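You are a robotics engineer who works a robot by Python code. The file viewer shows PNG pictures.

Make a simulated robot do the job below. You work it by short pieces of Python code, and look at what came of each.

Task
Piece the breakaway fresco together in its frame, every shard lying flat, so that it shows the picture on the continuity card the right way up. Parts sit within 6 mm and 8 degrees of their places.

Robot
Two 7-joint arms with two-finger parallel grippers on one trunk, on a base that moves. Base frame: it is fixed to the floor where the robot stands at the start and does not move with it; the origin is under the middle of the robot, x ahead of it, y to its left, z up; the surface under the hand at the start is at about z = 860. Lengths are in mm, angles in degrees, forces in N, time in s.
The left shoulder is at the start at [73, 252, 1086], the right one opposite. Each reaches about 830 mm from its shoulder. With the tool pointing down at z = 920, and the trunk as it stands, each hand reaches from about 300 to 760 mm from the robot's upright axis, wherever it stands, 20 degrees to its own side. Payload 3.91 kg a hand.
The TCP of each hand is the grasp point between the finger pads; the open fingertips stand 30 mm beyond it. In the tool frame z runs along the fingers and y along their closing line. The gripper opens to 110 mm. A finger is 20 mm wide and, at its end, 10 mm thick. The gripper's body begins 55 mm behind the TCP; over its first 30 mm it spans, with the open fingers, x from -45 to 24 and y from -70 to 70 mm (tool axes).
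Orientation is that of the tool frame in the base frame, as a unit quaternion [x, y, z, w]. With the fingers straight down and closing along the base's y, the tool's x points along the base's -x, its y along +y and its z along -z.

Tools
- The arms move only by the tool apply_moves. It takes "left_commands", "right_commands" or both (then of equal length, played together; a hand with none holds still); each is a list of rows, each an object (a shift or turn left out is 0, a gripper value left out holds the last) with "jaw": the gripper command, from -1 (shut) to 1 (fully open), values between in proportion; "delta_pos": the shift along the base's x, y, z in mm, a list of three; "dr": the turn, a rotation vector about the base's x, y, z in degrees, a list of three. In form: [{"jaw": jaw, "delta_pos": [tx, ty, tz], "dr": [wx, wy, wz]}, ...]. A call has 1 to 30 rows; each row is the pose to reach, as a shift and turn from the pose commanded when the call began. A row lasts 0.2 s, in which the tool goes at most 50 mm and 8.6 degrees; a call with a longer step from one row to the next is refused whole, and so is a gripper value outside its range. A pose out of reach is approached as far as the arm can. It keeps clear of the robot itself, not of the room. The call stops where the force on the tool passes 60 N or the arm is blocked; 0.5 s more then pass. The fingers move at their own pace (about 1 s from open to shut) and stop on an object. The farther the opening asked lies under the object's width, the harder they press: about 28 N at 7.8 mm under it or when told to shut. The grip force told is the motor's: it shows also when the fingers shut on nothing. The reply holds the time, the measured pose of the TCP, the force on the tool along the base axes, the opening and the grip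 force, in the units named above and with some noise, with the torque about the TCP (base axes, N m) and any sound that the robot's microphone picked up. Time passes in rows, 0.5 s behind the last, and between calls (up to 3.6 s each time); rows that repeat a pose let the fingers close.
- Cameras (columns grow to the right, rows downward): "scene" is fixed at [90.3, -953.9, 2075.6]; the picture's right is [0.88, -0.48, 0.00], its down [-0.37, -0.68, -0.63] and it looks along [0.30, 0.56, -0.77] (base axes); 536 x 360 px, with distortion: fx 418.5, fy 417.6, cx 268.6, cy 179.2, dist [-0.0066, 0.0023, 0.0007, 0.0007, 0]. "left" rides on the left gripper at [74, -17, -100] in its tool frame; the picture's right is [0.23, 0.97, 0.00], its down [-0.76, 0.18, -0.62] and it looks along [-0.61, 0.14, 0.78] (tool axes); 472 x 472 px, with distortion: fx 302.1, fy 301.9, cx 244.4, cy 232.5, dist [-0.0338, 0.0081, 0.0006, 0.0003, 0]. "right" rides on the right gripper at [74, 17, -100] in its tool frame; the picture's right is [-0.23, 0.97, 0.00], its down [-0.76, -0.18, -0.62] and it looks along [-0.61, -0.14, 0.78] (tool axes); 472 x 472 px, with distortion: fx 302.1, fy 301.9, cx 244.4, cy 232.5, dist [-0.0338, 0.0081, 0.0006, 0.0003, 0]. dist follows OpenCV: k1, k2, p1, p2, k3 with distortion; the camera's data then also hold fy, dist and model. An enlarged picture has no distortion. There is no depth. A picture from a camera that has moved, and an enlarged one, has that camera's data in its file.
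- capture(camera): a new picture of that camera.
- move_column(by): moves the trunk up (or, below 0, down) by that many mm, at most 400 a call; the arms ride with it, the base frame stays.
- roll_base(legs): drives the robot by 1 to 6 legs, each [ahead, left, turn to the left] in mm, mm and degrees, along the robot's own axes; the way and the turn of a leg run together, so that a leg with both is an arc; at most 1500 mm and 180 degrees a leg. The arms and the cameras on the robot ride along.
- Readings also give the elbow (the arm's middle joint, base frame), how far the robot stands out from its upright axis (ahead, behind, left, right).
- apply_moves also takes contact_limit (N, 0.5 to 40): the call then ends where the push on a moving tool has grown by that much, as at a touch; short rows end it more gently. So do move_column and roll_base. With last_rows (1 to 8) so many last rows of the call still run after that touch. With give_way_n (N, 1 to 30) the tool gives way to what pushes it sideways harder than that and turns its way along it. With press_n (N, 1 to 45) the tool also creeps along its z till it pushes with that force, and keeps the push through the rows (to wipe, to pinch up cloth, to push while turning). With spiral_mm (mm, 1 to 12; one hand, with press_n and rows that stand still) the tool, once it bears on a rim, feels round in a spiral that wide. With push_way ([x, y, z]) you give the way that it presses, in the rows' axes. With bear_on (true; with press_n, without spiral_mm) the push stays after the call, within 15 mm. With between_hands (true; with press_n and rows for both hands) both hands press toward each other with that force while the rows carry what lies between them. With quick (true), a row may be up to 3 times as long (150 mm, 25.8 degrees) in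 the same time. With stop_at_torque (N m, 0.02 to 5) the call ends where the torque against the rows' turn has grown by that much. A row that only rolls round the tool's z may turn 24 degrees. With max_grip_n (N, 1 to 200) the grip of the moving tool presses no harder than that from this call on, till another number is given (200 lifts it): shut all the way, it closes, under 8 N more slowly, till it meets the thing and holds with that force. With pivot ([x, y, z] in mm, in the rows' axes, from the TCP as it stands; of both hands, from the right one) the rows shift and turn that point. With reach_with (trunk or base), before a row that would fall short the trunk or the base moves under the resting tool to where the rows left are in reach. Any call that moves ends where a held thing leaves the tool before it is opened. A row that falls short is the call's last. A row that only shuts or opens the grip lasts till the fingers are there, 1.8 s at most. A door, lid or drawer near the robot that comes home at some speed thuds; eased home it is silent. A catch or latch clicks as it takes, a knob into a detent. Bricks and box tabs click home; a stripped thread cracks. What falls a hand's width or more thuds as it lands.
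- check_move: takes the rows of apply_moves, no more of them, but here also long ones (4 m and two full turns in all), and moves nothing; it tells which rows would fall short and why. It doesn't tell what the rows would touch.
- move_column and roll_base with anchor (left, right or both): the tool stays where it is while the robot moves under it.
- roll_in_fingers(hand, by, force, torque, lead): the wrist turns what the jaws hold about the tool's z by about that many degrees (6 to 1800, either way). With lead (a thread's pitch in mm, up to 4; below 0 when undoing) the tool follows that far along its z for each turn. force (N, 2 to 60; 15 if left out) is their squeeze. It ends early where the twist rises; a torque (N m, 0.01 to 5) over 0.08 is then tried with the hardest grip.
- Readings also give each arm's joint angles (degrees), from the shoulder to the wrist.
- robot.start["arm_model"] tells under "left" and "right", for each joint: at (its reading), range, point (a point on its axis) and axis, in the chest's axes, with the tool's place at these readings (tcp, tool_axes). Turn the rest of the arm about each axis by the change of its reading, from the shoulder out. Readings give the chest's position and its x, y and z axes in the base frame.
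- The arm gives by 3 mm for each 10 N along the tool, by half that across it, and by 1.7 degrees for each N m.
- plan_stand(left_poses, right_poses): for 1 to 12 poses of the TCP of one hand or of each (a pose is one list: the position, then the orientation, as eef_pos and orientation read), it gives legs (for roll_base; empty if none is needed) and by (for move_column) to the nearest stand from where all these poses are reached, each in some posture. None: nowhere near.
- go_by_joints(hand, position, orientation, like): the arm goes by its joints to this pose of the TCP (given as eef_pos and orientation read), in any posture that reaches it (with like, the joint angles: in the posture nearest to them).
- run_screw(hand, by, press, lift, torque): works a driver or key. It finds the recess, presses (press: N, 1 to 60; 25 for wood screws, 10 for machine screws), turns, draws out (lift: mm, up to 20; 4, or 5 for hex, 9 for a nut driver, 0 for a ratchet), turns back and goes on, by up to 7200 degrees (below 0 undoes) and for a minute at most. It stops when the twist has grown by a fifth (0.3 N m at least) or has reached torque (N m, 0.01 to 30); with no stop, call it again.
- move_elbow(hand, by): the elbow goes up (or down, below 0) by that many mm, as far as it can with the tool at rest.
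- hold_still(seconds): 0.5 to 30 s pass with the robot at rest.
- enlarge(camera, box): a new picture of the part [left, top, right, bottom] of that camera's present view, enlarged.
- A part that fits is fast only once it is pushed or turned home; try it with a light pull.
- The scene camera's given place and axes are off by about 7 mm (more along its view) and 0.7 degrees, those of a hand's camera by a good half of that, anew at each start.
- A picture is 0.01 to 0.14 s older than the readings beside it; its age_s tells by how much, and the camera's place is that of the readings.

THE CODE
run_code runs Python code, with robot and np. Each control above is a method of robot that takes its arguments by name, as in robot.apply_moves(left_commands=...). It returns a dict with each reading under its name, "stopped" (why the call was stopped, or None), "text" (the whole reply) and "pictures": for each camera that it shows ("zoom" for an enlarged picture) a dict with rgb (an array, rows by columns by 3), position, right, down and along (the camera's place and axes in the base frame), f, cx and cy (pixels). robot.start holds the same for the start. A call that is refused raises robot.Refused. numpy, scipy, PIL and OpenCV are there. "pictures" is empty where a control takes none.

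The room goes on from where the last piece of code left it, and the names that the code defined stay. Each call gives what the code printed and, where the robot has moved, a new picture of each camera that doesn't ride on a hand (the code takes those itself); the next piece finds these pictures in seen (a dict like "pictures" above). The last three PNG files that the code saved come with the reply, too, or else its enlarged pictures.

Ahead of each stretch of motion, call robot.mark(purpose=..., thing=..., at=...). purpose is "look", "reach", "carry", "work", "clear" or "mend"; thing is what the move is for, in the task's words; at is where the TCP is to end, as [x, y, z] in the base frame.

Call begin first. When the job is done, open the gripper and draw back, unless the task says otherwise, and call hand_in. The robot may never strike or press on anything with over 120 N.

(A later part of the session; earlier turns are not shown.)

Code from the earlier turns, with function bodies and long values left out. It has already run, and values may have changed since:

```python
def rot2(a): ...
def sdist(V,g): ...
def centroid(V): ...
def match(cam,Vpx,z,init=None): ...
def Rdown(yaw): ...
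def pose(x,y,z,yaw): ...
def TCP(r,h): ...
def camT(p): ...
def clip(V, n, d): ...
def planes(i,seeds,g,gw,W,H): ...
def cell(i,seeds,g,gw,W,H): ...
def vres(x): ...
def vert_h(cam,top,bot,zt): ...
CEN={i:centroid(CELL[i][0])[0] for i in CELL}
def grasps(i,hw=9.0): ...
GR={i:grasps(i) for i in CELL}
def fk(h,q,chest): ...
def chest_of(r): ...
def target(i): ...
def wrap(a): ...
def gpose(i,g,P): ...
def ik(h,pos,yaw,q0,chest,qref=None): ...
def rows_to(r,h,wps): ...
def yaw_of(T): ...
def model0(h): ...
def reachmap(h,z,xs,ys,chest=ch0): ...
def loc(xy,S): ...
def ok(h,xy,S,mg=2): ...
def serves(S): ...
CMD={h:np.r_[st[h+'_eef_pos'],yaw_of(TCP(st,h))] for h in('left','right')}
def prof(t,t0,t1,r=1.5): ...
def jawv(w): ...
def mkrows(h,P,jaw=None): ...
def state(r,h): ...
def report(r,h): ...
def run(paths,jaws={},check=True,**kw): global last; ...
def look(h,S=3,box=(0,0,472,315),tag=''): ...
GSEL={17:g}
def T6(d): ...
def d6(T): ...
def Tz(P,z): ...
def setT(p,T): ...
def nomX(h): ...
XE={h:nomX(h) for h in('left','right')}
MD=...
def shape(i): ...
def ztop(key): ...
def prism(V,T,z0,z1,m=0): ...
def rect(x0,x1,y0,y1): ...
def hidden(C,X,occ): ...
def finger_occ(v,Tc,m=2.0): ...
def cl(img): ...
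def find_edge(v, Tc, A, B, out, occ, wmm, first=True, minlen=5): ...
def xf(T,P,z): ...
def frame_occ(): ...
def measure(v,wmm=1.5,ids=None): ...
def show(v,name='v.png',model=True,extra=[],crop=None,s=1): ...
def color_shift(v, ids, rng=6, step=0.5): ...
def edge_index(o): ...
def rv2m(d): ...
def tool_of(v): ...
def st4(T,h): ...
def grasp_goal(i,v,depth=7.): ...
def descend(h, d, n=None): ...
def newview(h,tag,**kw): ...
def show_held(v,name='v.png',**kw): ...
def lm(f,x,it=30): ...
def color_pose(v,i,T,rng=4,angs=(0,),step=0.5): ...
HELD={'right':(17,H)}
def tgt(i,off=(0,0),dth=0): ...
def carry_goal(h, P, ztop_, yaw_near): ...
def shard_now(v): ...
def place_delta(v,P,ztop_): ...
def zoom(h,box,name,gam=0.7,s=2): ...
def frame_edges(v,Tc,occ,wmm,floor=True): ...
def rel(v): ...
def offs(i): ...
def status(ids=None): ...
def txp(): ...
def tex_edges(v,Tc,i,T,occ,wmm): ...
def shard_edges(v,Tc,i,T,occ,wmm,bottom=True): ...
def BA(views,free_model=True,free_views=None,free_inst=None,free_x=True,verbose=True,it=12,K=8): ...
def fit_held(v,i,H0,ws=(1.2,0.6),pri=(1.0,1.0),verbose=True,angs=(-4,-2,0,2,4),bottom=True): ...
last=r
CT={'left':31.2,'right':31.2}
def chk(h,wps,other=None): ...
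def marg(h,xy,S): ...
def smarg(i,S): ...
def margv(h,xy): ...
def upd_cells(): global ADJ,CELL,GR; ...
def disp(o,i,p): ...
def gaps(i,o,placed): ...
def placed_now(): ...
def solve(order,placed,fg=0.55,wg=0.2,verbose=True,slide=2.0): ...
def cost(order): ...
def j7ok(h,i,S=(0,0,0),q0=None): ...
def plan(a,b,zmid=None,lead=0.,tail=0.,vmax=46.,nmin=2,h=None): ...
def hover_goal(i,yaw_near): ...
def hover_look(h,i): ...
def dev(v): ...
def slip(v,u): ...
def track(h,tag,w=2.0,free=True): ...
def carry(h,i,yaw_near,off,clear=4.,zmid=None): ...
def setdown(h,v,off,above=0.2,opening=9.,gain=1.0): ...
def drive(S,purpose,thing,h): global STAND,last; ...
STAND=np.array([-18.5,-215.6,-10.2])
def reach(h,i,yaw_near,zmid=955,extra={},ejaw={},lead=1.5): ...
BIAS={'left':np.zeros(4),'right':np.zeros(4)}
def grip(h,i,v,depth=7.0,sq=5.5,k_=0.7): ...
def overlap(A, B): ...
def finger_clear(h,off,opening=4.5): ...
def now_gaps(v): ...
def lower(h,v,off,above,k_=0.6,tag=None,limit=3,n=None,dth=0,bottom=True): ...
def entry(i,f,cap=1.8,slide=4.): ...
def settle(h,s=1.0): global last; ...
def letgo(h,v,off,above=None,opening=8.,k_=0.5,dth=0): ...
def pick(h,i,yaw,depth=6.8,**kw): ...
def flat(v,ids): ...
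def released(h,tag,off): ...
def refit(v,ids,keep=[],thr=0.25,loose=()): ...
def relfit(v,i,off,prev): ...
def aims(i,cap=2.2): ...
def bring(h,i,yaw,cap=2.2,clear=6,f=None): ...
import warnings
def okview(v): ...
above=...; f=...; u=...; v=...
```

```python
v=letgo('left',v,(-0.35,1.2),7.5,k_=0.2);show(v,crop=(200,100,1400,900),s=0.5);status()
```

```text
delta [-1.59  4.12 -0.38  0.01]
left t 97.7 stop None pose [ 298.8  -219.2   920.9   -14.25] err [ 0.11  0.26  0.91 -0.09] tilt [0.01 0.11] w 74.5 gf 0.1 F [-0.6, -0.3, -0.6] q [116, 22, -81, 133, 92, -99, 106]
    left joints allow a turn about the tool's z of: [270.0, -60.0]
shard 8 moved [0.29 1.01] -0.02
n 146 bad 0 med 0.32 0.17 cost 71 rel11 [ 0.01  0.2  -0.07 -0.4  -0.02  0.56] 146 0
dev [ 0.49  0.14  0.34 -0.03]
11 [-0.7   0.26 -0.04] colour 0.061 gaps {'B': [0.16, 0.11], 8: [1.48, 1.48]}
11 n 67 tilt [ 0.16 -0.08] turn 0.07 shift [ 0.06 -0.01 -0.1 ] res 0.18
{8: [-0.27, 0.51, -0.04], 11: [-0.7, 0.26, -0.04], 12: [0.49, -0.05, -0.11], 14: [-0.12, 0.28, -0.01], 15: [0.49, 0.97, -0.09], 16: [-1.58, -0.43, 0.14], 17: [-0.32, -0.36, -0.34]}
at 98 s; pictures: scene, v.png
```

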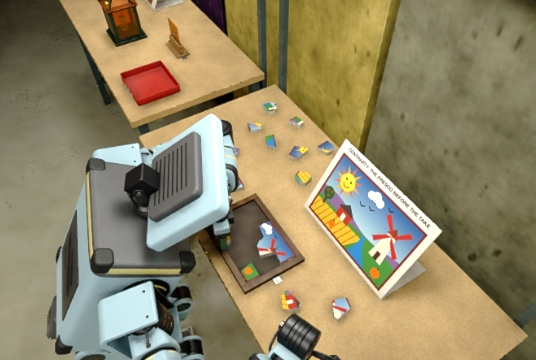

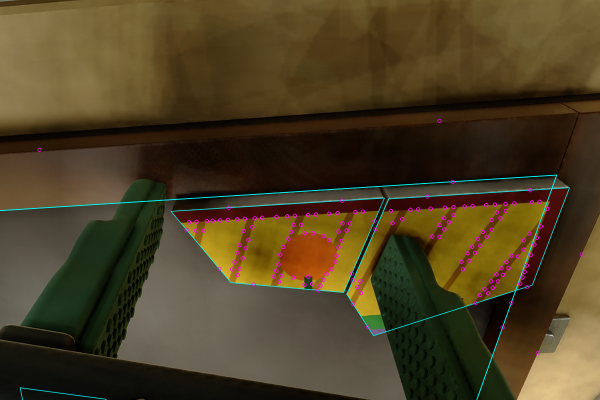

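```python
GSEL[13]=GR[13][0];print(GSEL[13]['edge'])
def fetch(h,i,y1,y2,cap=2.2,**kw):
    global v,f,u,above
    g=pick(h,i,y1,**kw)
    if not g: return
    Tt=XE[h]@HELD[h][1];dp=CT[h]-Tt[2,3]
    if not(4.8<dp<8.6) or abs(last[h+'_width']-GSEL[i]['w']+0.7)>1.5 or np.abs(np.degrees(Tt[:2,2])).max()>1.2: print('CHECK GRIP');return
    v,f,u,above=bring(h,i,y2,cap)
    if not v: return
    c=entry(i,f,cap)[1]
    if okview(v): v=lower(h,v,u,above if c>1.7 else 21.3,k_=0.8,limit=3,n=5 if c>1.7 else 3)
    show_held(v,s=0.6)
fetch('left',13,-93,3)
```

```text
L
rows 13
left t 100.9 stop None pose [438.2  -11.7  932.7  -92.75] err [ 1.66 -0.05 -2.15 -0.14] tilt [ 0.08 -0.08] w 77.1 gf 0.1 F [0.2, 0.2, -0.7] q [111, 64, -72, 126, 92, -100, -20]
    left joints allow a turn about the tool's z of: [150.0, -190.0]
colour shift [0.5 0.5] 0.092
n 3900 bad 4 med 0.41 0.16 cost 1516 {'g': '0.56±0.01', 'W': '279.44±0.20', 'H': '184.33±0.14', 'iw': '279.74±0.20', 'ih': '184.84±0.13', 'rim': '20.06±0.02', 'ztab': '859.94±0.31', 'th': '19.88±0.04', 'zrim': '879.20±0.30', 'zfl': '867.99±0.30', 'th_': '184.42±0.13', 'tw': '279.62±0.20', 'ox': '0.06±0.01', 'oy': '0.00±0.01'} fr [ 383.63 -259.9 ] 3.12
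XE [[-0.16, -0.12, -0.36, 73.41, -19.7, -99.64], [-0.2, -0.02, -0.31, 73.89, 14.41, -97.14]] fing 4.1

[-0.1  -0.01  0.04 -0.24 -0.57 -0.64] 80 0
dev [ 1.08 -0.26 -1.51 -0.18] delta [-6.000e-02  6.000e-02 -3.048e+01  2.000e-02]
left t 103.1 stop None pose [437.4  -12.4  902.8  -92.75] err [ 0.93 -0.81 -1.57 -0.16] tilt [ 0.08 -0.08] w 56.6 gf 15.9 F [0.4, -0.8, -0.1] q [109, 64, -76, 126, 88, -96, -21]
    left joints allow a turn about the tool's z of: [150.0, -190.0]
held 13 n 78 edge res [0.7 0.7 0.3 1.7 0.8] tex 0.46 change [ 0.    0.01 -0.3   0.39  0.36 -0.09] depth 6.59 xy [-5.49  4.02] tilt [-0.09  0.08]
true depth 7.8 expected w 57.3 grasp pt in tool [ 0.53 -0.21]
13:1.90 7:1.90 6:1.90 5:1.90 19:1.47 18:1.40 20:1.77 4:1.66 3:1.05 10:1.29 2:1.34 9:1.38 1:1.40
final [-0.7   0.48] {'L': [0.2, 0.2], 8: [0.65, 0.7]} entry [ 1.74 -1.52] 2.2
fingers {(-1, 8): np.float64(-2.5)} depth 7.8 above 8.9
rows 16
left t 106.6 stop None pose [ 353.8  -153.1   937.7     2.75] err [-0.75 -1.01  0.55 -0.53] tilt [0. 0.] w 56.6 gf 16.3 F [0.7, 0.7, -0.6] q [118, 38, -79, 133, 95, -98, 108]
    left joints allow a turn about the tool's z of: [280.0, -60.0]
n 193 bad 5 med 0.84 0.2 cost 154 over13 [-0.13  0.03 -0.05 -0.35 -0.43  0.03] 193 5
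sd [0.04 0.04 0.01 0.09 0.12 0.05] slip 0.22
shard 13 offset [ 1.3  -2.91] turn -0.47 above floor 26.4 tilt [ 0.13 -0.05] tool-cmd [-0.38 -1.42  0.52 -0.47]
bottom offset [ 1.26 -2.89 -0.47] gaps {'L': [3.81, 3.3], 8: [1.55, 1.09]}
delta [  0.13   0.22 -17.09   0.09]
left t 108.0 stop None pose [ 354.1  -151.8   920.8     3.32] err [-0.58  0.07  0.74 -0.05] tilt [-0.12  0.11] w 56.6 gf 16.9 F [0.4, -0.2, -0.2] q [116, 39, -81, 133, 92, -97, 108]
    left joints allow a turn about the tool's z of: [280.0, -60.0]
n 175 bad 3 med 0.76 0.18 cost 124 low13 [-0.07 -0.2   0.04  0.25 -0.47  0.65] 175 3
sd [0.04 0.05 0.02 0.11 0.11 0.05] slip 0.23
shard 13 offset [ 1.09 -1.6 ] turn 0.01 above floor 8.9 tilt [ 0.01 -0.11] tool-cmd [-0.79 -0.41  0.09 -0.09]
bottom offset [ 1.09 -1.56  0.01] gaps {'L': [2.24, 2.25], 8: [1.58, 1.64]}
at 108 s; pictures: scene, b.png, v.png
```

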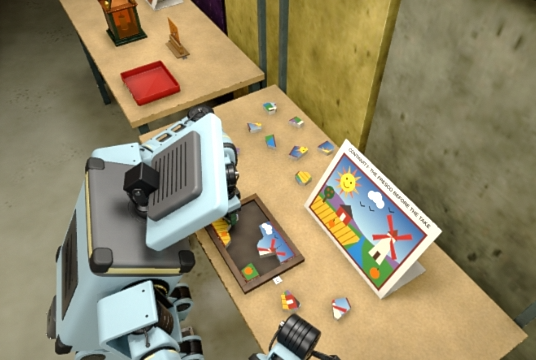

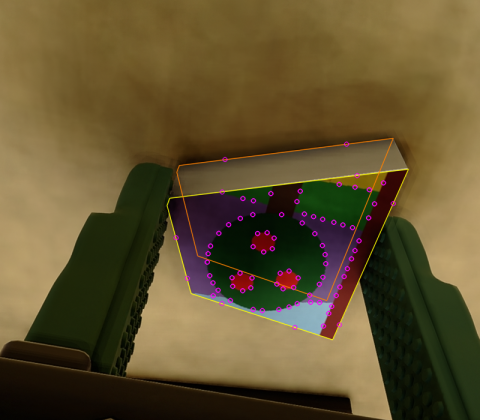

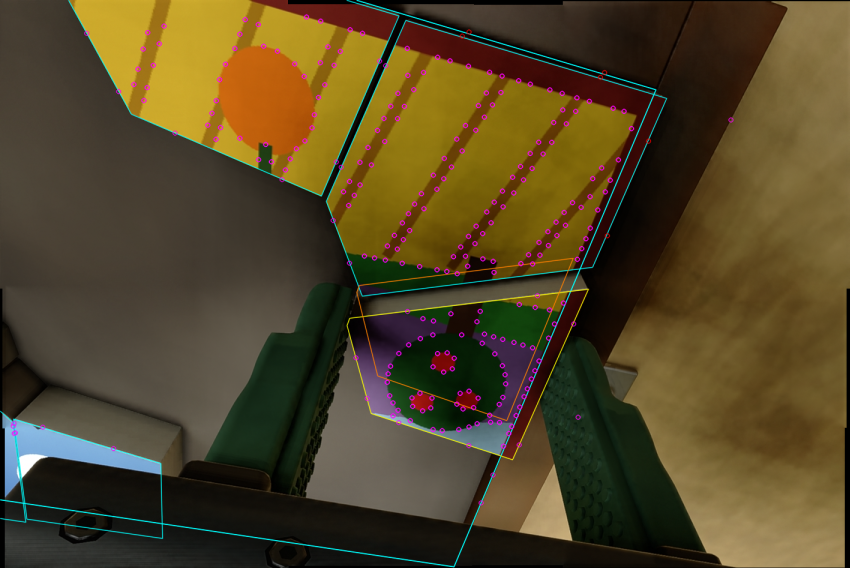

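```python
v=letgo('left',v,(-0.55,0.25),8.7,k_=0.3);show(v,crop=(200,0,1400,900),s=0.5);status()
```

```text
delta [-1.98  1.62 -0.17 -0.03]
left t 109.7 stop None pose [ 351.5  -150.4   921.3     3.32] err [-1.2  -0.14  1.41 -0.02] tilt [-0.12  0.11] w 64.4 gf 0.0 F [0.0, 0.0, -0.6] q [116, 39, -80, 134, 92, -97, 108]
    left joints allow a turn about the tool's z of: [280.0, -60.0]
shard 11 moved [0.36 0.18] 0.07
n 259 bad 1 med 0.5 0.26 cost 157 rel13 [ 0.07 -0.05  0.01 -0.79 -0.64  0.84] 259 1
dev [-0.37 -0.73  0.57 -0.03]
13 [-0.45 -0.04 -0.15] colour 0.097 gaps {'L': [0.8, 0.63], 8: [0.79, 0.67]}
13 n 77 tilt [-0.11 -0.07] turn -0.06 shift [-0.15 -0.04  0.24] res 0.46
{8: [-0.25, 0.53, -0.05], 11: [-0.3, 0.36, 0.02], 12: [0.47, -0.08, -0.1], 13: [-0.45, -0.04, -0.15], 14: [-0.13, 0.25, -0.01], 15: [0.47, 0.94, -0.09], 16: [-1.6, -0.46, 0.14], 17: [-0.33, -0.38, -0.33]}
at 110 s; pictures: scene, v.png
```

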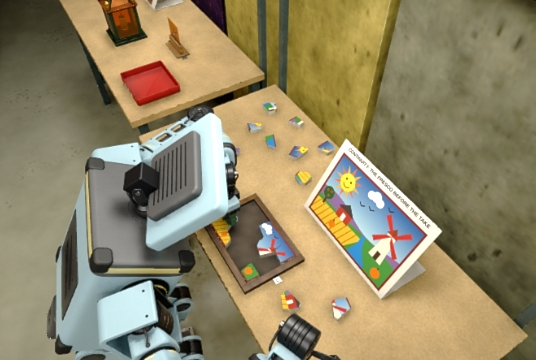

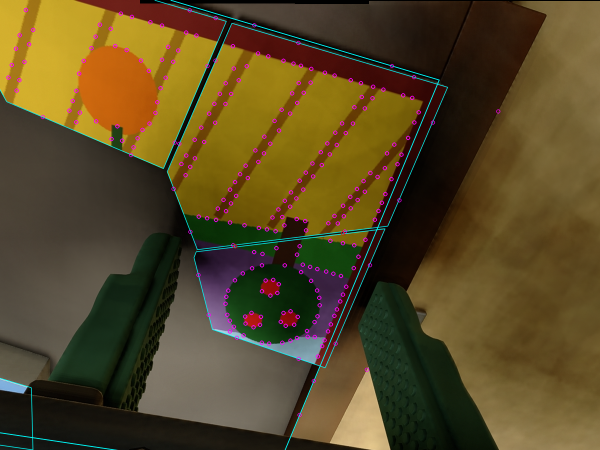

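```python
GSEL[7]=GR[7][0];print(GSEL[7]['edge'])
fetch('left',7,82,3)
```

```text
L
rows 14
left t 113.0 stop None pose [648.3 239.9 932.8  81.4] err [-2.82  0.58 -2.02 -0.32] tilt [-0.09 -0.07] w 78.4 gf 0.0 F [0.1, -0.8, -0.4] q [118, 58, -77, 54, 83, -98, 88]
    left joints allow a turn about the tool's z of: [260.0, -80.0]
colour shift [0.1 0.5] 0.054
n 4619 bad 6 med 0.42 0.17 cost 1920 {'g': '0.54±0.01', 'W': '279.42±0.19', 'H': '184.33±0.13', 'iw': '279.71±0.19', 'ih': '184.84±0.13', 'rim': '20.06±0.02', 'ztab': '859.94±0.30', 'th': '19.87±0.04', 'zrim': '879.21±0.30', 'zfl': '868.00±0.30', 'th_': '184.42±0.12', 'tw': '279.56±0.19', 'ox': '0.07±0.01', 'oy': '-0.03±0.01'} fr [ 383.59 -259.88] 3.12
XE [[-0.16, -0.12, -0.37, 73.41, -19.72, -99.63], [-0.2, -0.01, -0.32, 73.89, 14.41, -97.15]] fing 4.1

[ 0.04  0.05 -0.13  0.22 -0.18 -0.56] 92 0
dev [-2.67  0.34 -1.45 -0.19] delta [ 2.400e-01  5.000e-02 -3.046e+01  3.000e-02]
left t 115.1 stop None pose [650.2 238.8 905.5  81.4] err [-1.16 -0.57  1.14 -0.34] tilt [ 0.07 -0.09] w 58.1 gf 16.6 F [-0.3, -0.4, -0.8] q [114, 58, -77, 54, 83, -95, 88]
    left joints allow a turn about the tool's z of: [260.0, -80.0]
held 7 n 51 edge res [1.  0.7 0.6 0.3] tex 0.54 change [-0.25 -0.07  0.06  0.24  0.48  0.25] depth 4.26 xy [8.41 2.93] tilt [0.15 0.17]
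true depth 5.48 expected w 58.7 grasp pt in tool [-1.11 -0.17]
7:1.90 6:1.90 5:1.90 19:1.50 18:1.40 20:1.59 4:1.54 3:1.00 10:1.00 2:1.27 9:1.30 1:1.40
final [-0.71  0.4 ] {'L': [0.28, 0.28], 13: [0.55, 0.74]} entry [ 0.63 -1.52] 2.2
fingers {} depth 5.48 above 2.5
rows 14
left t 118.2 stop None pose [ 412.5  -151.2   940.      2.75] err [ 0.4  -1.52  0.54  0.01] tilt [ 0.01 -0.34] w 58.1 gf 16.5 F [1.1, -0.6, -0.7] q [118, 39, -79, 123, 94, -99, 96]
    left joints allow a turn about the tool's z of: [260.0, -70.0]
n 133 bad 1 med 0.81 0.4 cost 121 over7 [ 0.12  0.19  0.2   0.22 -0.54  0.31] 133 1
sd [0.03 0.04 0.01 0.12 0.1  0.08] slip 0.24
shard 7 offset [ 0.65 -3.78] turn -0.2 above floor 26.11 tilt [0.02 0.64] tool-cmd [ 0.2  -2.08  0.24 -0.2 ]
bottom offset [ 0.63 -4.   -0.2 ] gaps {'L': [4.78, 4.63], 13: [2.69, 2.71]}
delta [  0.04   0.81 -23.42   0.04]
left t 119.8 stop None pose [ 412.9  -149.9   916.6     2.86] err [ 0.76 -1.03  0.56  0.08] tilt [ 0.01 -0.34] w 58.1 gf 16.5 F [0.9, 0.4, -1.1] q [116, 40, -80, 123, 90, -97, 96]
    left joints allow a turn about the tool's z of: [260.0, -70.0]
n 118 bad 1 med 1.17 0.45 cost 121 low7 [0.02 0.1  0.22 0.01 0.33 0.15] 118 1
sd [0.05 0.06 0.02 0.14 0.12 0.08] slip 0.17
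shard 7 offset [ 1.36 -1.6 ] turn -0.1 above floor 2.85 tilt [-0.06  0.53] tool-cmd [ 0.73 -0.7   0.41 -0.14]
bottom offset [ 1.37 -1.78 -0.1 ] gaps {'L': [2.51, 2.43], 13: [3.01, 3.12]}
at 120 s; pictures: scene, b.png, v.png
```

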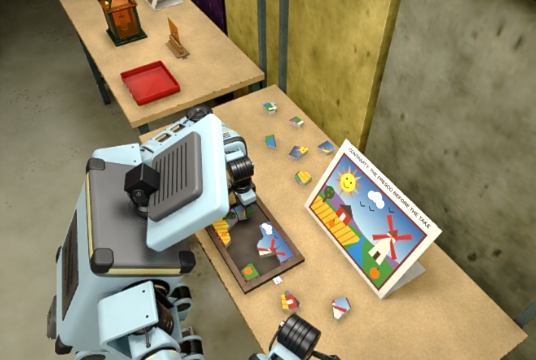

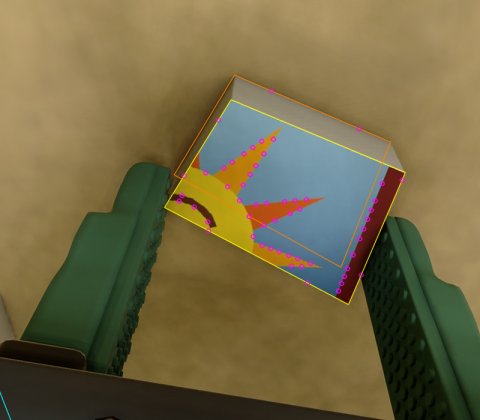

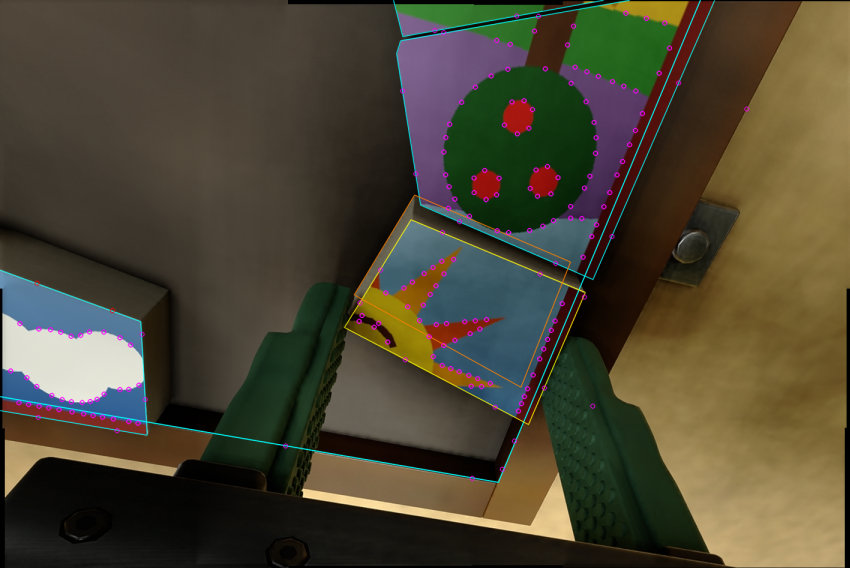

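```python
v=letgo('left',v,(-1.1,0.55),0.1,k_=0.3);show(v,crop=(200,0,1400,900),s=0.5);status()
```

```text
delta [-2.36  1.91 -2.63  0.06]
left t 121.5 stop None pose [ 409.4  -147.9   913.      2.63] err [-0.38 -0.94 -0.41 -0.21] tilt [ 0.23 -0.11] w 66.0 gf 0.1 F [-0.4, 0.1, 0.4] q [115, 40, -81, 124, 90, -97, 96]
    left joints allow a turn about the tool's z of: [260.0, -70.0]
shard 16 moved [0.13 0.44] -0.15
n 169 bad 1 med 1.05 0.48 cost 177 rel7 [-0.14  0.09 -0.08 -0.71  0.33 -0.29] 169 1
dev [ 0.31 -0.57 -0.12 -0.13]
7 [-1.19  0.42  0.04] colour 0.095 gaps {'L': [0.23, 0.27], 13: [0.06, 0.28]}
7 n 52 tilt [0.03 0.08] turn 0.01 shift [ 0.15  0.03 -0.26] res 0.67
{7: [-1.19, 0.42, 0.04], 8: [-0.1, 0.67, -0.08], 11: [-0.21, 0.48, -0.06], 12: [0.45, -0.03, -0.09], 13: [-0.32, 0.05, -0.23], 14: [-0.15, 0.27, -0.01], 15: [0.44, 1.0, -0.11], 16: [-1.41, -0.05, -0.08], 17: [-0.32, -0.37, -0.34]}
at 122 s; pictures: scene, v.png
```

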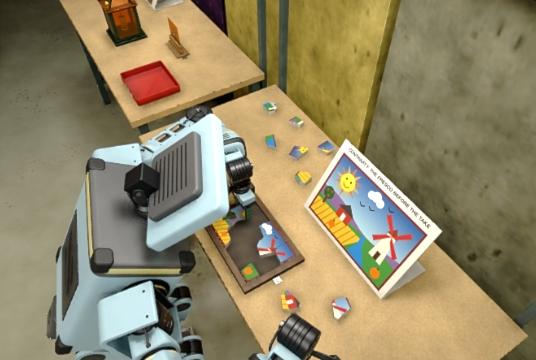

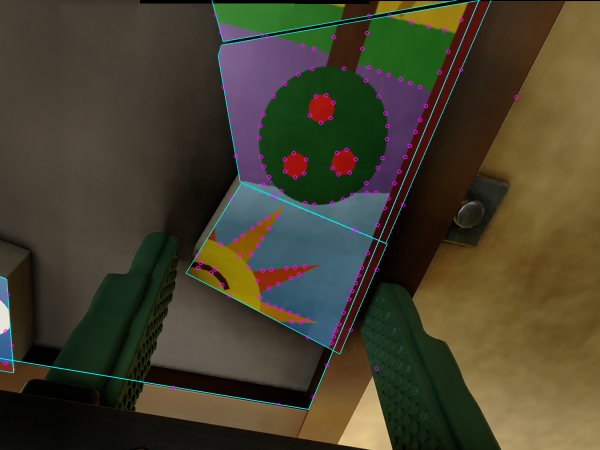

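```python
GSEL[6]=GR[6][0];print(GSEL[6]['edge'])
fetch('left',6,-7,-163)
```

```text
17
rows 12
left t 124.3 stop None pose [673.5  111.4  932.6   -6.77] err [ 1.15 -1.51 -2.21 -0.1 ] tilt [-0.23  0.01] w 95.9 gf 0.1 F [-0.6, -0.6, 0.4] q [119, 47, -80, 59, 84, -97, 15]
    left joints allow a turn about the tool's z of: [180.0, -160.0]
colour shift [-0.8  0.8] 0.095
n 5102 bad 8 med 0.44 0.18 cost 2280 {'g': '0.54±0.01', 'W': '279.42±0.18', 'H': '184.32±0.12', 'iw': '279.63±0.18', 'ih': '184.90±0.12', 'rim': '20.05±0.02', 'ztab': '859.96±0.30', 'th': '19.86±0.04', 'zrim': '879.22±0.29', 'zfl': '868.01±0.30', 'th_': '184.40±0.12', 'tw': '279.53±0.18', 'ox': '0.07±0.01', 'oy': '-0.04±0.01'} fr [ 383.62 -259.89] 3.13
XE [[-0.15, -0.12, -0.37, 73.39, -19.73, -99.66], [-0.2, -0.01, -0.31, 73.89, 14.4, -97.17]] fing 4.1

[ 0.07  0.1  -0.01 -0.4  -0.44 -0.37] 63 0
dev [ 1.49 -1.99 -1.84 -0.09] delta [-1.60e-01  2.40e-01 -3.04e+01  1.00e-02]
left t 126.1 stop None pose [672.8  112.4  904.4   -6.77] err [ 0.61 -0.75 -0.01 -0.11] tilt [0. 0.] w 75.1 gf 16.6 F [0.1, 0.1, -1.1] q [116, 48, -80, 60, 84, -94, 15]
    left joints allow a turn about the tool's z of: [180.0, -150.0]
held 6 n 39 edge res [1.  0.9 0.7 0.8 0.6 0.5] tex 0.2 change [ 0.06 -0.01 -0.21 -0.79  0.72  0.51] depth 5.74 xy [8.14 6.57] tilt [-0.02  0.06]
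true depth 6.95 expected w 75.9 grasp pt in tool [ 0.15 -0.2 ]
6:1.90 5:1.90 19:1.54 18:1.39 20:1.63 4:1.90 3:1.00 10:0.97 2:1.28 9:1.29 1:1.39
final [-0.51 -0.  ] {'B': [0.33, 0.33], 17: [1.34, 1.59]} entry [1.36 1.35] 2.2
fingers {(1, 17): np.float64(-12.9)} depth 6.95 above 8.0
rows 23
left t 131.0 stop None pose [ 301.4  -317.6   937.3  -162.98] err [-2.29 -1.14 -0.68 -0.06] tilt [-0.23 -0.03] w 75.0 gf 16.5 F [0.1, 0.2, -0.9] q [118, 6, -81, 115, 92, -99, -44]
    left joints allow a turn about the tool's z of: [120.0, -210.0]
n 90 bad 2 med 0.61 0.18 cost 87 over6 [ 0.15 -0.23  0.16  1.38 -0.   -0.52] 90 2
sd [0.03 0.08 0.02 0.23 0.1  0.07] slip 0.2
shard 6 offset [0.14 0.67] turn -0.22 above floor 25.61 tilt [ 0.48 -0.1 ] tool-cmd [-0.96 -0.73 -0.16 -0.22]
bottom offset [-0.03  0.72 -0.22] gaps {'B': [0.98, 0.67], 17: [2.02, 2.11]}
delta [  0.53   0.1  -17.69   0.04]
left t 132.6 stop None pose [ 303.5  -317.9   919.   -162.86] err [-0.72 -1.53 -1.29  0.01] tilt [-0.23 -0.03] w 75.0 gf 16.3 F [0.0, -0.4, -0.6] q [117, 6, -83, 115, 90, -98, -44]
    left joints allow a turn about the tool's z of: [120.0, -210.0]
n 75 bad 1 med 0.43 0.2 cost 79 low6 [ 0.13 -0.14  0.18  0.13 -0.56 -1.16] 75 1
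sd [0.03 0.07 0.02 0.18 0.09 0.06] slip 0.15
shard 6 offset [0.92 0.51] turn -0.13 above floor 7.97 tilt [ 0.4  -0.11] tool-cmd [-0.76 -0.96 -0.13 -0.17]
bottom offset [ 0.78  0.56 -0.13] gaps {'B': [1.71, 1.54], 17: [1.62, 1.78]}
at 133 s; pictures: scene, b.png, v.png
```

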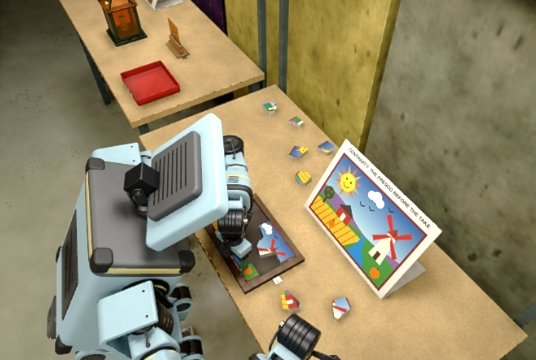

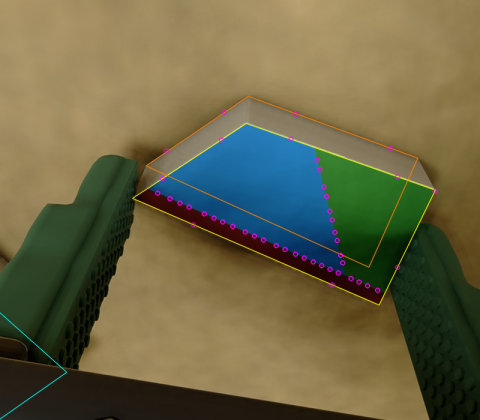

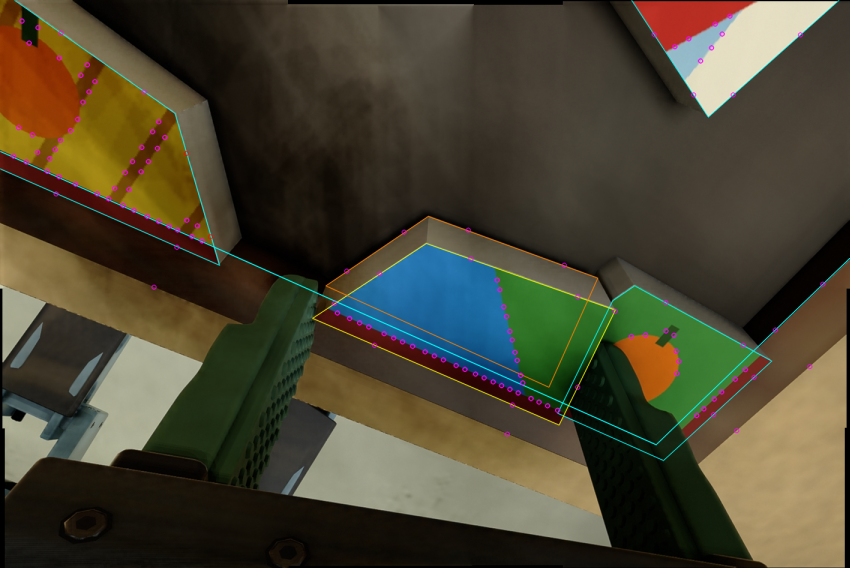

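```python
BIAS['left']=np.array([0,-0.7,0,-0.1])
v=letgo('left',v,(-0.3,-0.3),8.0,k_=0.4);show(v,crop=(200,0,1400,900),s=0.5);status()
```

```text
delta [-1.41 -1.02 -0.02  0.1 ]
left t 133.8 stop None pose [ 301.6  -317.2   921.6  -162.86] err [-1.21  0.19  1.33 -0.09] tilt [-0.13  0.1 ] w 82.8 gf 0.0 F [-0.5, 0.2, -0.1] q [117, 6, -83, 115, 90, -98, -44]
    left joints allow a turn about the tool's z of: [120.0, -210.0]
shard 11 moved [-0.39  0.06] -0.11
n 111 bad 0 med 0.4 0.2 cost 68 rel6 [ 0.08 -0.09  0.09  0.13  0.74  0.46] 111 0
dev [-0.87 -0.48  0.88 -0.18]
6 [-0.5   0.29  0.02] colour 0.082 gaps {'B': [0.33, 0.35], 17: [1.6, 1.87]}
6 n 37 tilt [-0.06 -0.19] turn 0.04 shift [-0.01  0.01 -0.01] res 0.19
{6: [-0.5, 0.29, 0.02], 7: [-1.38, 0.4, 0.05], 8: [-0.26, 0.64, -0.04], 11: [-0.72, 0.64, -0.14], 12: [0.5, 0.05, -0.1], 13: [-0.51, 0.03, -0.2], 14: [-0.12, 0.33, -0.02], 15: [0.47, 1.08, -0.13], 16: [-1.55, -0.15, -0.03], 17: [-0.35, -0.31, -0.35]}
at 134 s; pictures: scene, v.png
```

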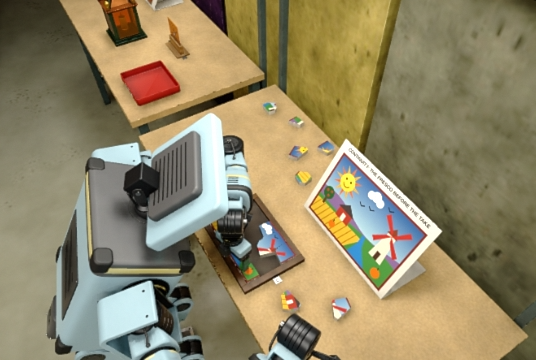

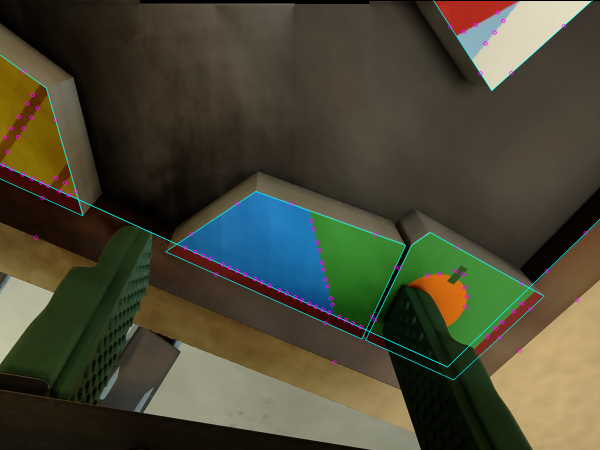

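```python
GSEL[5]=GR[5][0];print(GSEL[5]['edge'],hover_goal(5,-166))
fetch('left',5,-166,-98)
```

```text
9 [ 683.98431048 -106.4929956   934.82239938 -165.79339876]
rows 13
left t 136.8 stop None pose [ 684.6  -106.    935.1  -165.75] err [0.62 0.49 0.28 0.04] tilt [-0.09 -0.24] w 77.7 gf 0.0 F [0.0, -0.1, 0.2] q [120, 23, -80, 52, 84, -97, -127]
    left joints allow a turn about the tool's z of: [40.0, -300.0]
colour shift [1.1 1.1] 0.061
n 5479 bad 9 med 0.43 0.18 cost 2477 {'g': '0.55±0.01', 'W': '279.43±0.18', 'H': '184.38±0.12', 'iw': '279.71±0.18', 'ih': '184.92±0.12', 'rim': '20.05±0.02', 'ztab': '859.92±0.29', 'th': '19.87±0.04', 'zrim': '879.19±0.29', 'zfl': '868.00±0.29', 'th_': '184.43±0.12', 'tw': '279.53±0.18', 'ox': '0.08±0.01', 'oy': '-0.04±0.01'} fr [ 383.61 -259.88] 3.13
XE [[-0.16, -0.14, -0.37, 73.47, -19.66, -99.68], [-0.19, -0.0, -0.31, 73.89, 14.37, -97.18]] fing 4.1

[-0.1  -0.04  0.02 -0.75  0.1  -0.58] 101 1
dev [-0.08  0.21  0.86  0.02] delta [  0.06   0.62 -30.72   0.06]
left t 138.6 stop None pose [ 684.7  -106.1   904.5  -165.75] err [ 0.65 -0.23  0.4  -0.02] tilt [ 0.03 -0.23] w 57.0 gf 16.0 F [0.2, 0.3, -0.1] q [117, 23, -80, 52, 83, -94, -127]
    left joints allow a turn about the tool's z of: [40.0, -300.0]
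held 5 n 87 edge res [0.9 2.1 0.3 0.4 2.6 0.7 2.8 0.4] tex 0.16 change [-0.1   0.14 -0.12 -0.14  0.03  0.61] depth 5.59 xy [-4.85  2.86] tilt [0.09 0.35]
true depth 6.8 expected w 58.0 grasp pt in tool [-0.34 -0.08]
5:1.90 19:1.50 18:1.40 20:1.61 4:1.90 3:1.09 10:1.01 2:1.28 9:1.31 1:1.37
final [-0.64  0.05] {'B': [0.2, 0.2], 6: [0.92, 0.9], 11: [1.55, 1.63]} entry [1.4 0.4] 2.2
fingers {(-1, 11): np.float64(-2.3)} depth 6.8 above 7.9
rows 13
left t 141.7 stop None pose [ 321.1  -261.    939.8   -98.11] err [-0.48 -0.4   1.66 -0.31] tilt [-0.15  0.17] w 57.0 gf 16.3 F [0.4, 0.8, -1.2] q [118, 16, -80, 123, 94, -99, 19]
    left joints allow a turn about the tool's z of: [190.0, -150.0]
n 167 bad 0 med 1.14 0.24 cost 161 over5 [ 0.06 -0.02  0.04  0.8  -0.57  0.78] 167 0
sd [0.03 0.02 0.01 0.07 0.07 0.07] slip 0.35
shard 5 offset [0.37 0.99] turn -0.35 above floor 26.73 tilt [ 0.57 -0.12] tool-cmd [-0.94  0.47  0.88 -0.35]
bottom offset [ 0.18  1.04 -0.35] gaps {'B': [1.09, 0.94], 6: [2.31, 2.06], 11: [1.15, 1.01]}
delta [  0.44   0.36 -18.12   0.15]
left t 143.1 stop None pose [ 321.7 -260.8  918.4  -97.7] err [-0.32 -0.56 -1.61 -0.05] tilt [-0.06  0.25] w 57.0 gf 16.1 F [0.3, 0.9, 0.3] q [117, 16, -82, 123, 91, -98, 18]
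    left joints allow a turn about the tool's z of: [190.0, -150.0]
n 135 bad 3 med 1.0 0.32 cost 147 low5 [ 0.12 -0.06  0.01 -0.25  1.14 -1.3 ] 135 3
sd [0.04 0.03 0.01 0.07 0.09 0.07] slip 0.35
shard 5 offset [ 2.51 -0.18] turn 0.09 above floor 7.4 tilt [ 0.55 -0.16] tool-cmd [ 0.78 -0.97 -0.32 -0.06]
bottom offset [ 2.32 -0.11  0.09] gaps {'B': [3.14, 3.18], 6: [2.2, 2.23], 11: [3.06, 3.2]}
at 143 s; pictures: scene, b.png, v.png
```

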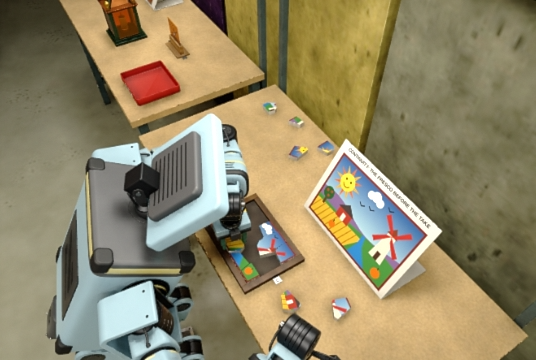

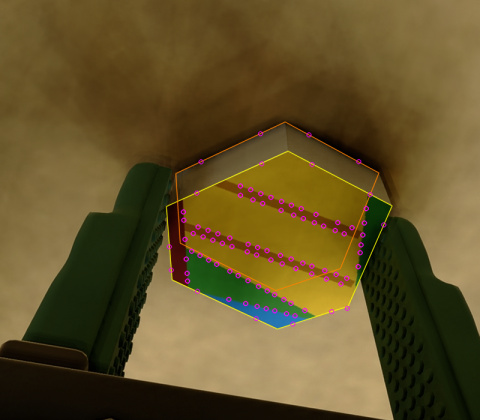

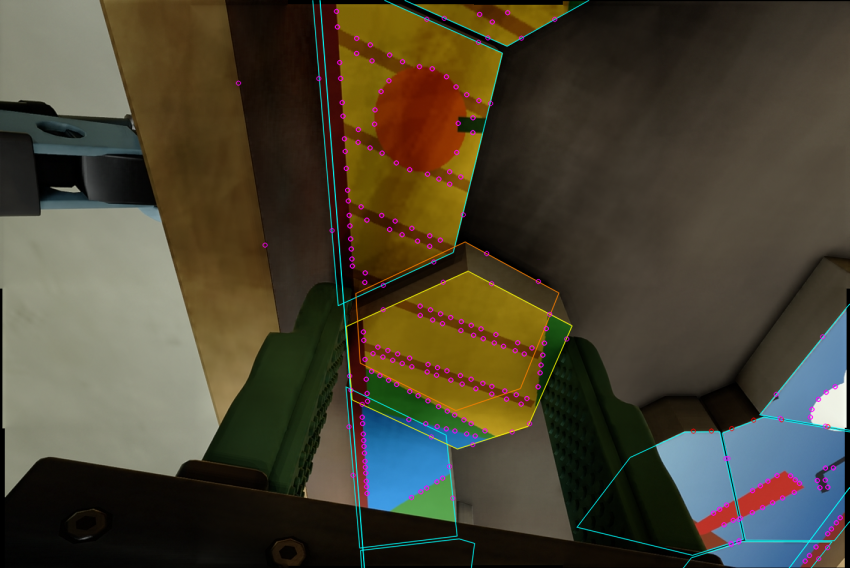

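```python
v=letgo('left',v,(-0.4,0.0),7.9,k_=0.4);show(v,crop=(200,0,1400,900),s=0.5);status()
j7ok('right',19,STAND);j7ok('right',18,STAND)
```

```text
delta [-2.5  -0.11  0.37 -0.07]
left t 144.5 stop None pose [ 319.  -260.4  920.2  -97.7] err [-0.52 -0.05 -0.19  0.02] tilt [-0.06  0.25] w 65.3 gf 0.0 F [0.8, -0.3, -0.2] q [117, 16, -82, 123, 91, -98, 19]
    left joints allow a turn about the tool's z of: [190.0, -150.0]
shard 6 moved [-0.1   0.44] -0.09
n 219 bad 2 med 0.68 0.16 cost 115 rel5 [-0.03  0.11  0.03 -0.24  0.48 -0.87] 219 2
dev [-0.08 -0.35  0.68 -0.01]
5 [-0.28  1.35 -0.39] colour 0.097 gaps {'B': [0.65, 0.48], 6: [1.99, 1.77], 11: [0.67, 0.5]}
5 n 85 tilt [-0.15  0.03] turn 0.01 shift [ 0.01 -0.05 -0.09] res 0.1
{5: [-0.28, 1.35, -0.39], 6: [-0.6, 0.66, -0.05], 7: [-1.46, 0.43, 0.04], 8: [-0.33, 0.7, -0.06], 11: [-0.67, 0.53, -0.13], 12: [0.48, -0.0, -0.09], 13: [-0.58, 0.07, -0.21], 14: [-0.13, 0.28, -0.02], 15: [0.46, 1.01, -0.1], 16: [-1.65, -0.16, -0.04], 17: [-0.31, -0.35, -0.36]}
19
  right
  now
  -215.0
  g0(sc6.5,e15,vert,w54.6) -117->-193 J7 -34,88
  g1(sc5.7,e2,vert,w52.5) -168->-245 J7 17,139
  g2(sc0.8,e1,vert,w74.1) -64->-140 J7 -87,35
  g3(sc-4.8,e14,vert,w60.0) -19->-95 J7 -132,-11
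18
  right
  now
  -215.0
  g0(sc5.6,e10,vert,w51.5) -258->-243 J7 134,157
  g0(sc5.6,e10,vert,w51.5) -78->-63 J7 -46,-23
  g1(sc3.3,e11,vert,w55.3) -112->-97 J7 -12,11
  g2(sc3.1,e8,vert,w64.2) -164->-149 J7 40,63
  g2(sc3.1,e8,vert,w64.2) 16->31 J7 -140,-117
  g3(sc1.6,e5,vert,w62.7) -218->-203 J7 94,117
  g3(sc1.6,e5,vert,w62.7) -38->-23 J7 -86,-63
at 145 s; pictures: scene, v.png
```

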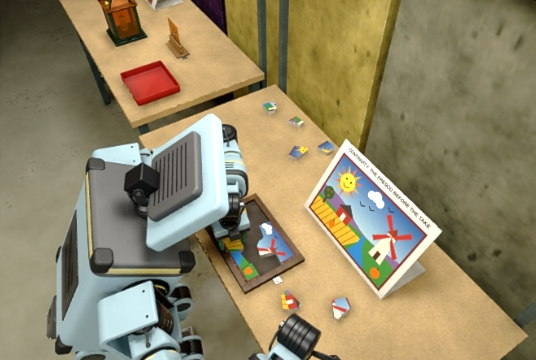

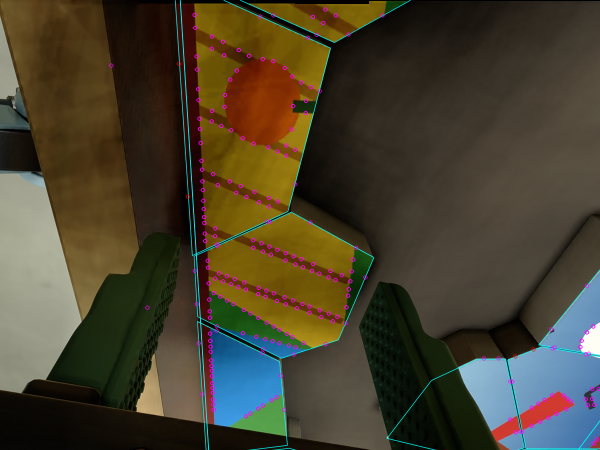

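```python
print('right reading-cmd',(state(last,'right')-CMD['right']).round(2))
def park(h,goal):
    goal=np.array(goal,float);P=plan(CMD[h],goal,zmid=goal[2],lead=1.5,h=h);P[:,2]=CMD[h][2]+(goal[2]-CMD[h][2])*prof(np.arange(1,len(P)+1.),0,max(5,len(P)-3),1.5);return P
GSEL[19]=GR[19][1];print(GSEL[19]['edge'])
PL=park('left',[460,70,1020,-80])
v=reach('right',19,-168,zmid=None,lead=0,extra={'left':PL})
if v: show(v,s=0.5);print(dev(v).round(2))
```

```text
right reading-cmd [-0.35 -0.82  1.9  -0.18]
2
rows 8
right t 147.3 stop None pose [ 506.3 -601.7  934.4 -169.1] err [-3.26 -2.31 -0.39 -0.61] tilt [ 0.14 -0.22] w 72.7 gf 0.0 F [-0.2, 0.4, 0.3] q [122, 44, -85, 84, -90, 96, 19]
    left joints allow a turn about the tool's z of: [150.0, -190.0] / right joints allow a turn about the tool's z of: [150.0, -190.0]
left t 147.3 stop None pose [ 458.     70.8  1022.4   -80.34] err [-2.    0.8   2.4  -0.34] tilt [0. 0.] w 65.3 gf 0.1 F [0.3, 0.2, 0.2] q [125, 72, -72, 117, 102, -109, -23]
    left joints allow a turn about the tool's z of: [150.0, -190.0] / right joints allow a turn about the tool's z of: [150.0, -190.0]
colour shift [0. 0.] 0.057
n 6056 bad 10 med 0.47 0.18 cost 2789 {'g': '0.54±0.01', 'W': '279.44±0.17', 'H': '184.42±0.11', 'iw': '279.62±0.17', 'ih': '184.89±0.11', 'rim': '20.05±0.02', 'ztab': '859.91±0.29', 'th': '19.85±0.04', 'zrim': '879.17±0.28', 'zfl': '867.98±0.29', 'th_': '184.46±0.11', 'tw': '279.54±0.17', 'ox': '0.09±0.01', 'oy': '-0.05±0.01'} fr [ 383.59 -259.87] 3.12
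XE [[-0.16, -0.14, -0.37, 73.48, -19.64, -99.69], [-0.2, -0.02, -0.31, 73.89, 14.41, -97.17]] fing 4.1

[ 0.07  0.07  0.01  0.16  0.36 -0.42] 56 0
[-3.04 -2.63  0.03 -0.61]
at 147 s; pictures: scene, v.png
```

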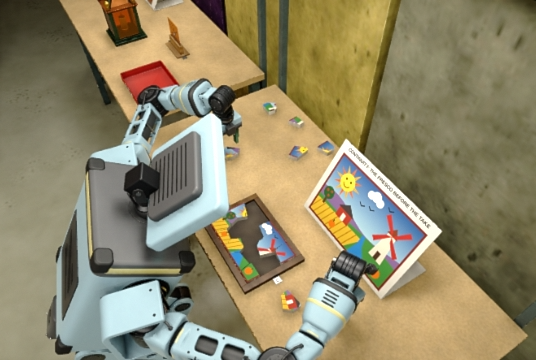

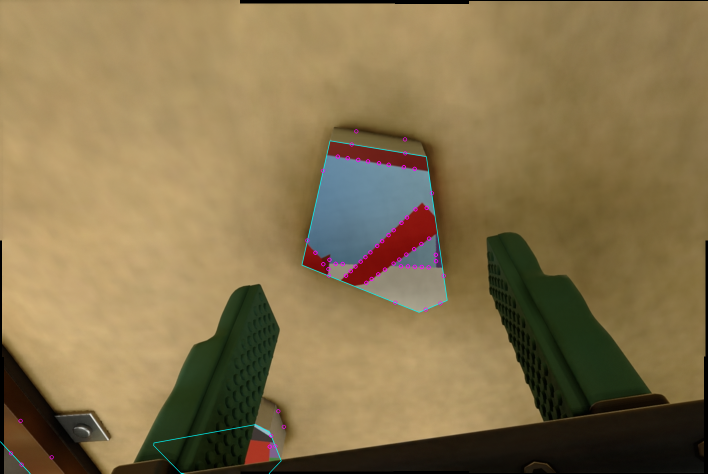

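```python
BIAS['right']=np.array([-1.0,-1.8,0,-0.2])
g=grip('right',19,v,6.8,k_=0.9);show_held(g,'b.png',crop=(300,200,1100,900),s=0.6)
print((state(last,'right')-CMD['right']).round(2))
```

```text
dev [-3.04 -2.63  0.03 -0.61] delta [  1.1    1.91 -30.62   0.27]
right t 149.6 stop None pose [ 512.   -600.7   906.6  -168.52] err [ 1.34 -3.23  2.44 -0.29] tilt [ 0.13 -0.1 ] w 51.6 gf 16.2 F [0.5, -0.3, -0.9] q [119, 43, -86, 84, -92, 93, 19]
    right joints allow a turn about the tool's z of: [150.0, -190.0]
held 19 n 50 edge res [0.2 0.8 0.3 1.1 1.4] tex 0.17 change [ 0.09  0.08  0.23 -1.31 -1.57  0.26] depth 3.21 xy [0.61 4.95] tilt [0.22 0.08]
true depth 4.4 expected w 52.5 grasp pt in tool [-1.41 -0.24]
[ 1.34 -3.23  2.44 -0.29]
at 150 s; pictures: scene, b.png
```

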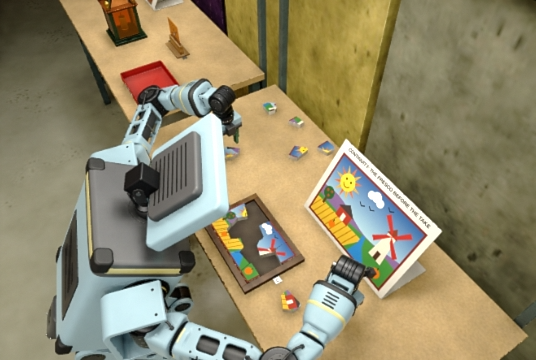

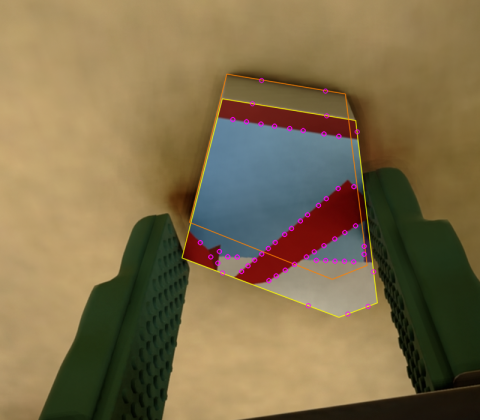

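```python
CMD['right']+=[0,-2.0,1.6,-0.25];BIAS['right']=np.zeros(4)
v,f,u,above=bring('right',19,-245)
if v: show_held(v,s=0.6)
```

```text
19:1.55 18:0.82 20:1.11 4:1.90 3:1.14 10:0.73 2:1.40 9:1.00 1:1.42
final [0.43 0.72] {'R': [1.4, 1.4], 14: [0.55, 0.57], 15: [1.41, 1.52]} entry [-3.57  1.3 ] 1.98
fingers {(-1, 14): np.float64(-15.3), (-1, 15): np.float64(-5.7)} depth 4.4 above 5.5
rows 14
right t 152.7 stop None pose [ 398.5  -362.1   938.6  -244.58] err [-3.64  1.85 -1.88  0.36] tilt [ 0.1  -0.06] w 51.6 gf 16.6 F [-0.3, 0.7, -0.6] q [124, 26, -86, 111, -86, 94, 140]
    right joints allow a turn about the tool's z of: [30.0, -310.0]
n 135 bad 0 med 0.8 0.12 cost 71 over19 [-0.03  0.04  0.01  0.23 -0.96 -1.4 ] 135 0
sd [0.03 0.03 0.01 0.11 0.08 0.07] slip 0.31
shard 19 offset [-6.08  3.41] turn 0.35 above floor 25.37 tilt [-0.07 -0.13] tool-cmd [-2.68  2.05 -0.48  0.35]
bottom offset [-6.05  3.46  0.35] gaps {'R': [4.07, 4.27], 14: [7.18, 7.48], 15: [0.45, 0.88]}
at 153 s; pictures: scene, v.png
```

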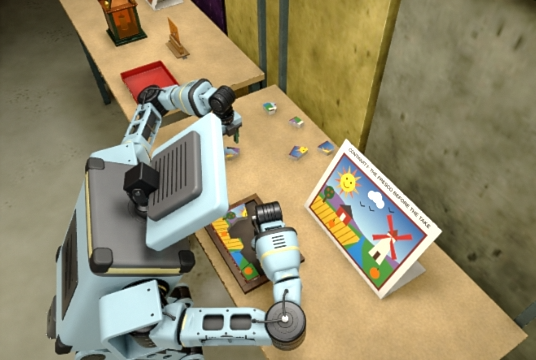

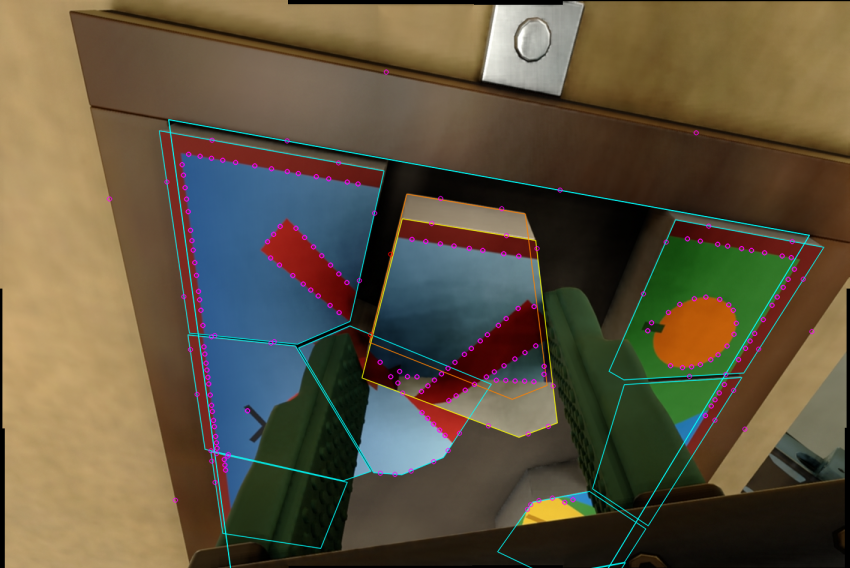

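```python
def tight_down(h,v,u,above,need=0.6):
    v=lower(h,v,u,21.3,k_=0.7,limit=None,n=3)
    T,s=shard_now(v);i=v['held'][0];F=MD['fr'];Tb=xf(T,np.zeros((1,2)),-MD['th'])[0];o=np.r_[rot2(-F[2])@(Tb[:2]-F[:2])-CEN[i],wrap(s[3]-np.degrees(F[2]))]
    m=min(min(g) for g in gaps(i,o,placed_now()).values())
    if m<need: print('TOO TIGHT',m);return v
    return lower(h,v,u,above,k_=0.5,limit=3,n=4)
v=tight_down('right',v,u,above);show_held(v,s=0.5)
```

```text
delta [ 0.74 -0.6  -4.41 -0.1 ]
right t 153.5 stop None pose [ 401.1  -363.9   935.7  -245.09] err [-1.78  0.65 -0.38 -0.04] tilt [ 0.1  -0.06] w 51.6 gf 16.7 F [0.1, 0.9, -0.4] q [123, 26, -87, 111, -86, 94, 140]
    right joints allow a turn about the tool's z of: [30.0, -310.0]
n 132 bad 0 med 0.6 0.14 cost 57 low19 [ 0.    0.06 -0.01  0.11 -0.46 -0.15] 132 0
sd [0.03 0.03 0.01 0.12 0.08 0.07] slip 0.29
shard 19 offset [-4.09  1.43] turn -0.14 above floor 21.21 tilt [-0.11 -0.12] tool-cmd [-1.32  0.75 -0.23 -0.03]
bottom offset [-4.05  1.47 -0.14] gaps {'R': [2.17, 2.09], 14: [5.15, 5.06], 15: [2.0, 1.98]}
delta [ -0.17   0.25 -15.82   0.12]
right t 154.8 stop None pose [ 401.9  -364.    919.8  -245.09] err [-0.81  0.31 -0.45 -0.17] tilt [ 0.1  -0.06] w 51.6 gf 16.3 F [0.1, 0.4, -1.2] q [122, 26, -88, 111, -88, 92, 140]
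    right joints allow a turn about the tool's z of: [30.0, -310.0]
n 151 bad 0 med 0.6 0.16 cost 59 low19 [-0.06  0.07 -0.02 -0.24  0.31 -0.04] 151 0
sd [0.03 0.02 0.01 0.09 0.06 0.06] slip 0.29
shard 19 offset [-4.16  1.31] turn -0.13 above floor 5.21 tilt [-0.06 -0.08] tool-cmd [-1.19  0.39 -0.41 -0.14]
bottom offset [-4.14  1.33 -0.13] gaps {'R': [2.04, 1.96], 14: [5.22, 5.13], 15: [2.15, 2.14]}
at 155 s; pictures: scene, v.png
```

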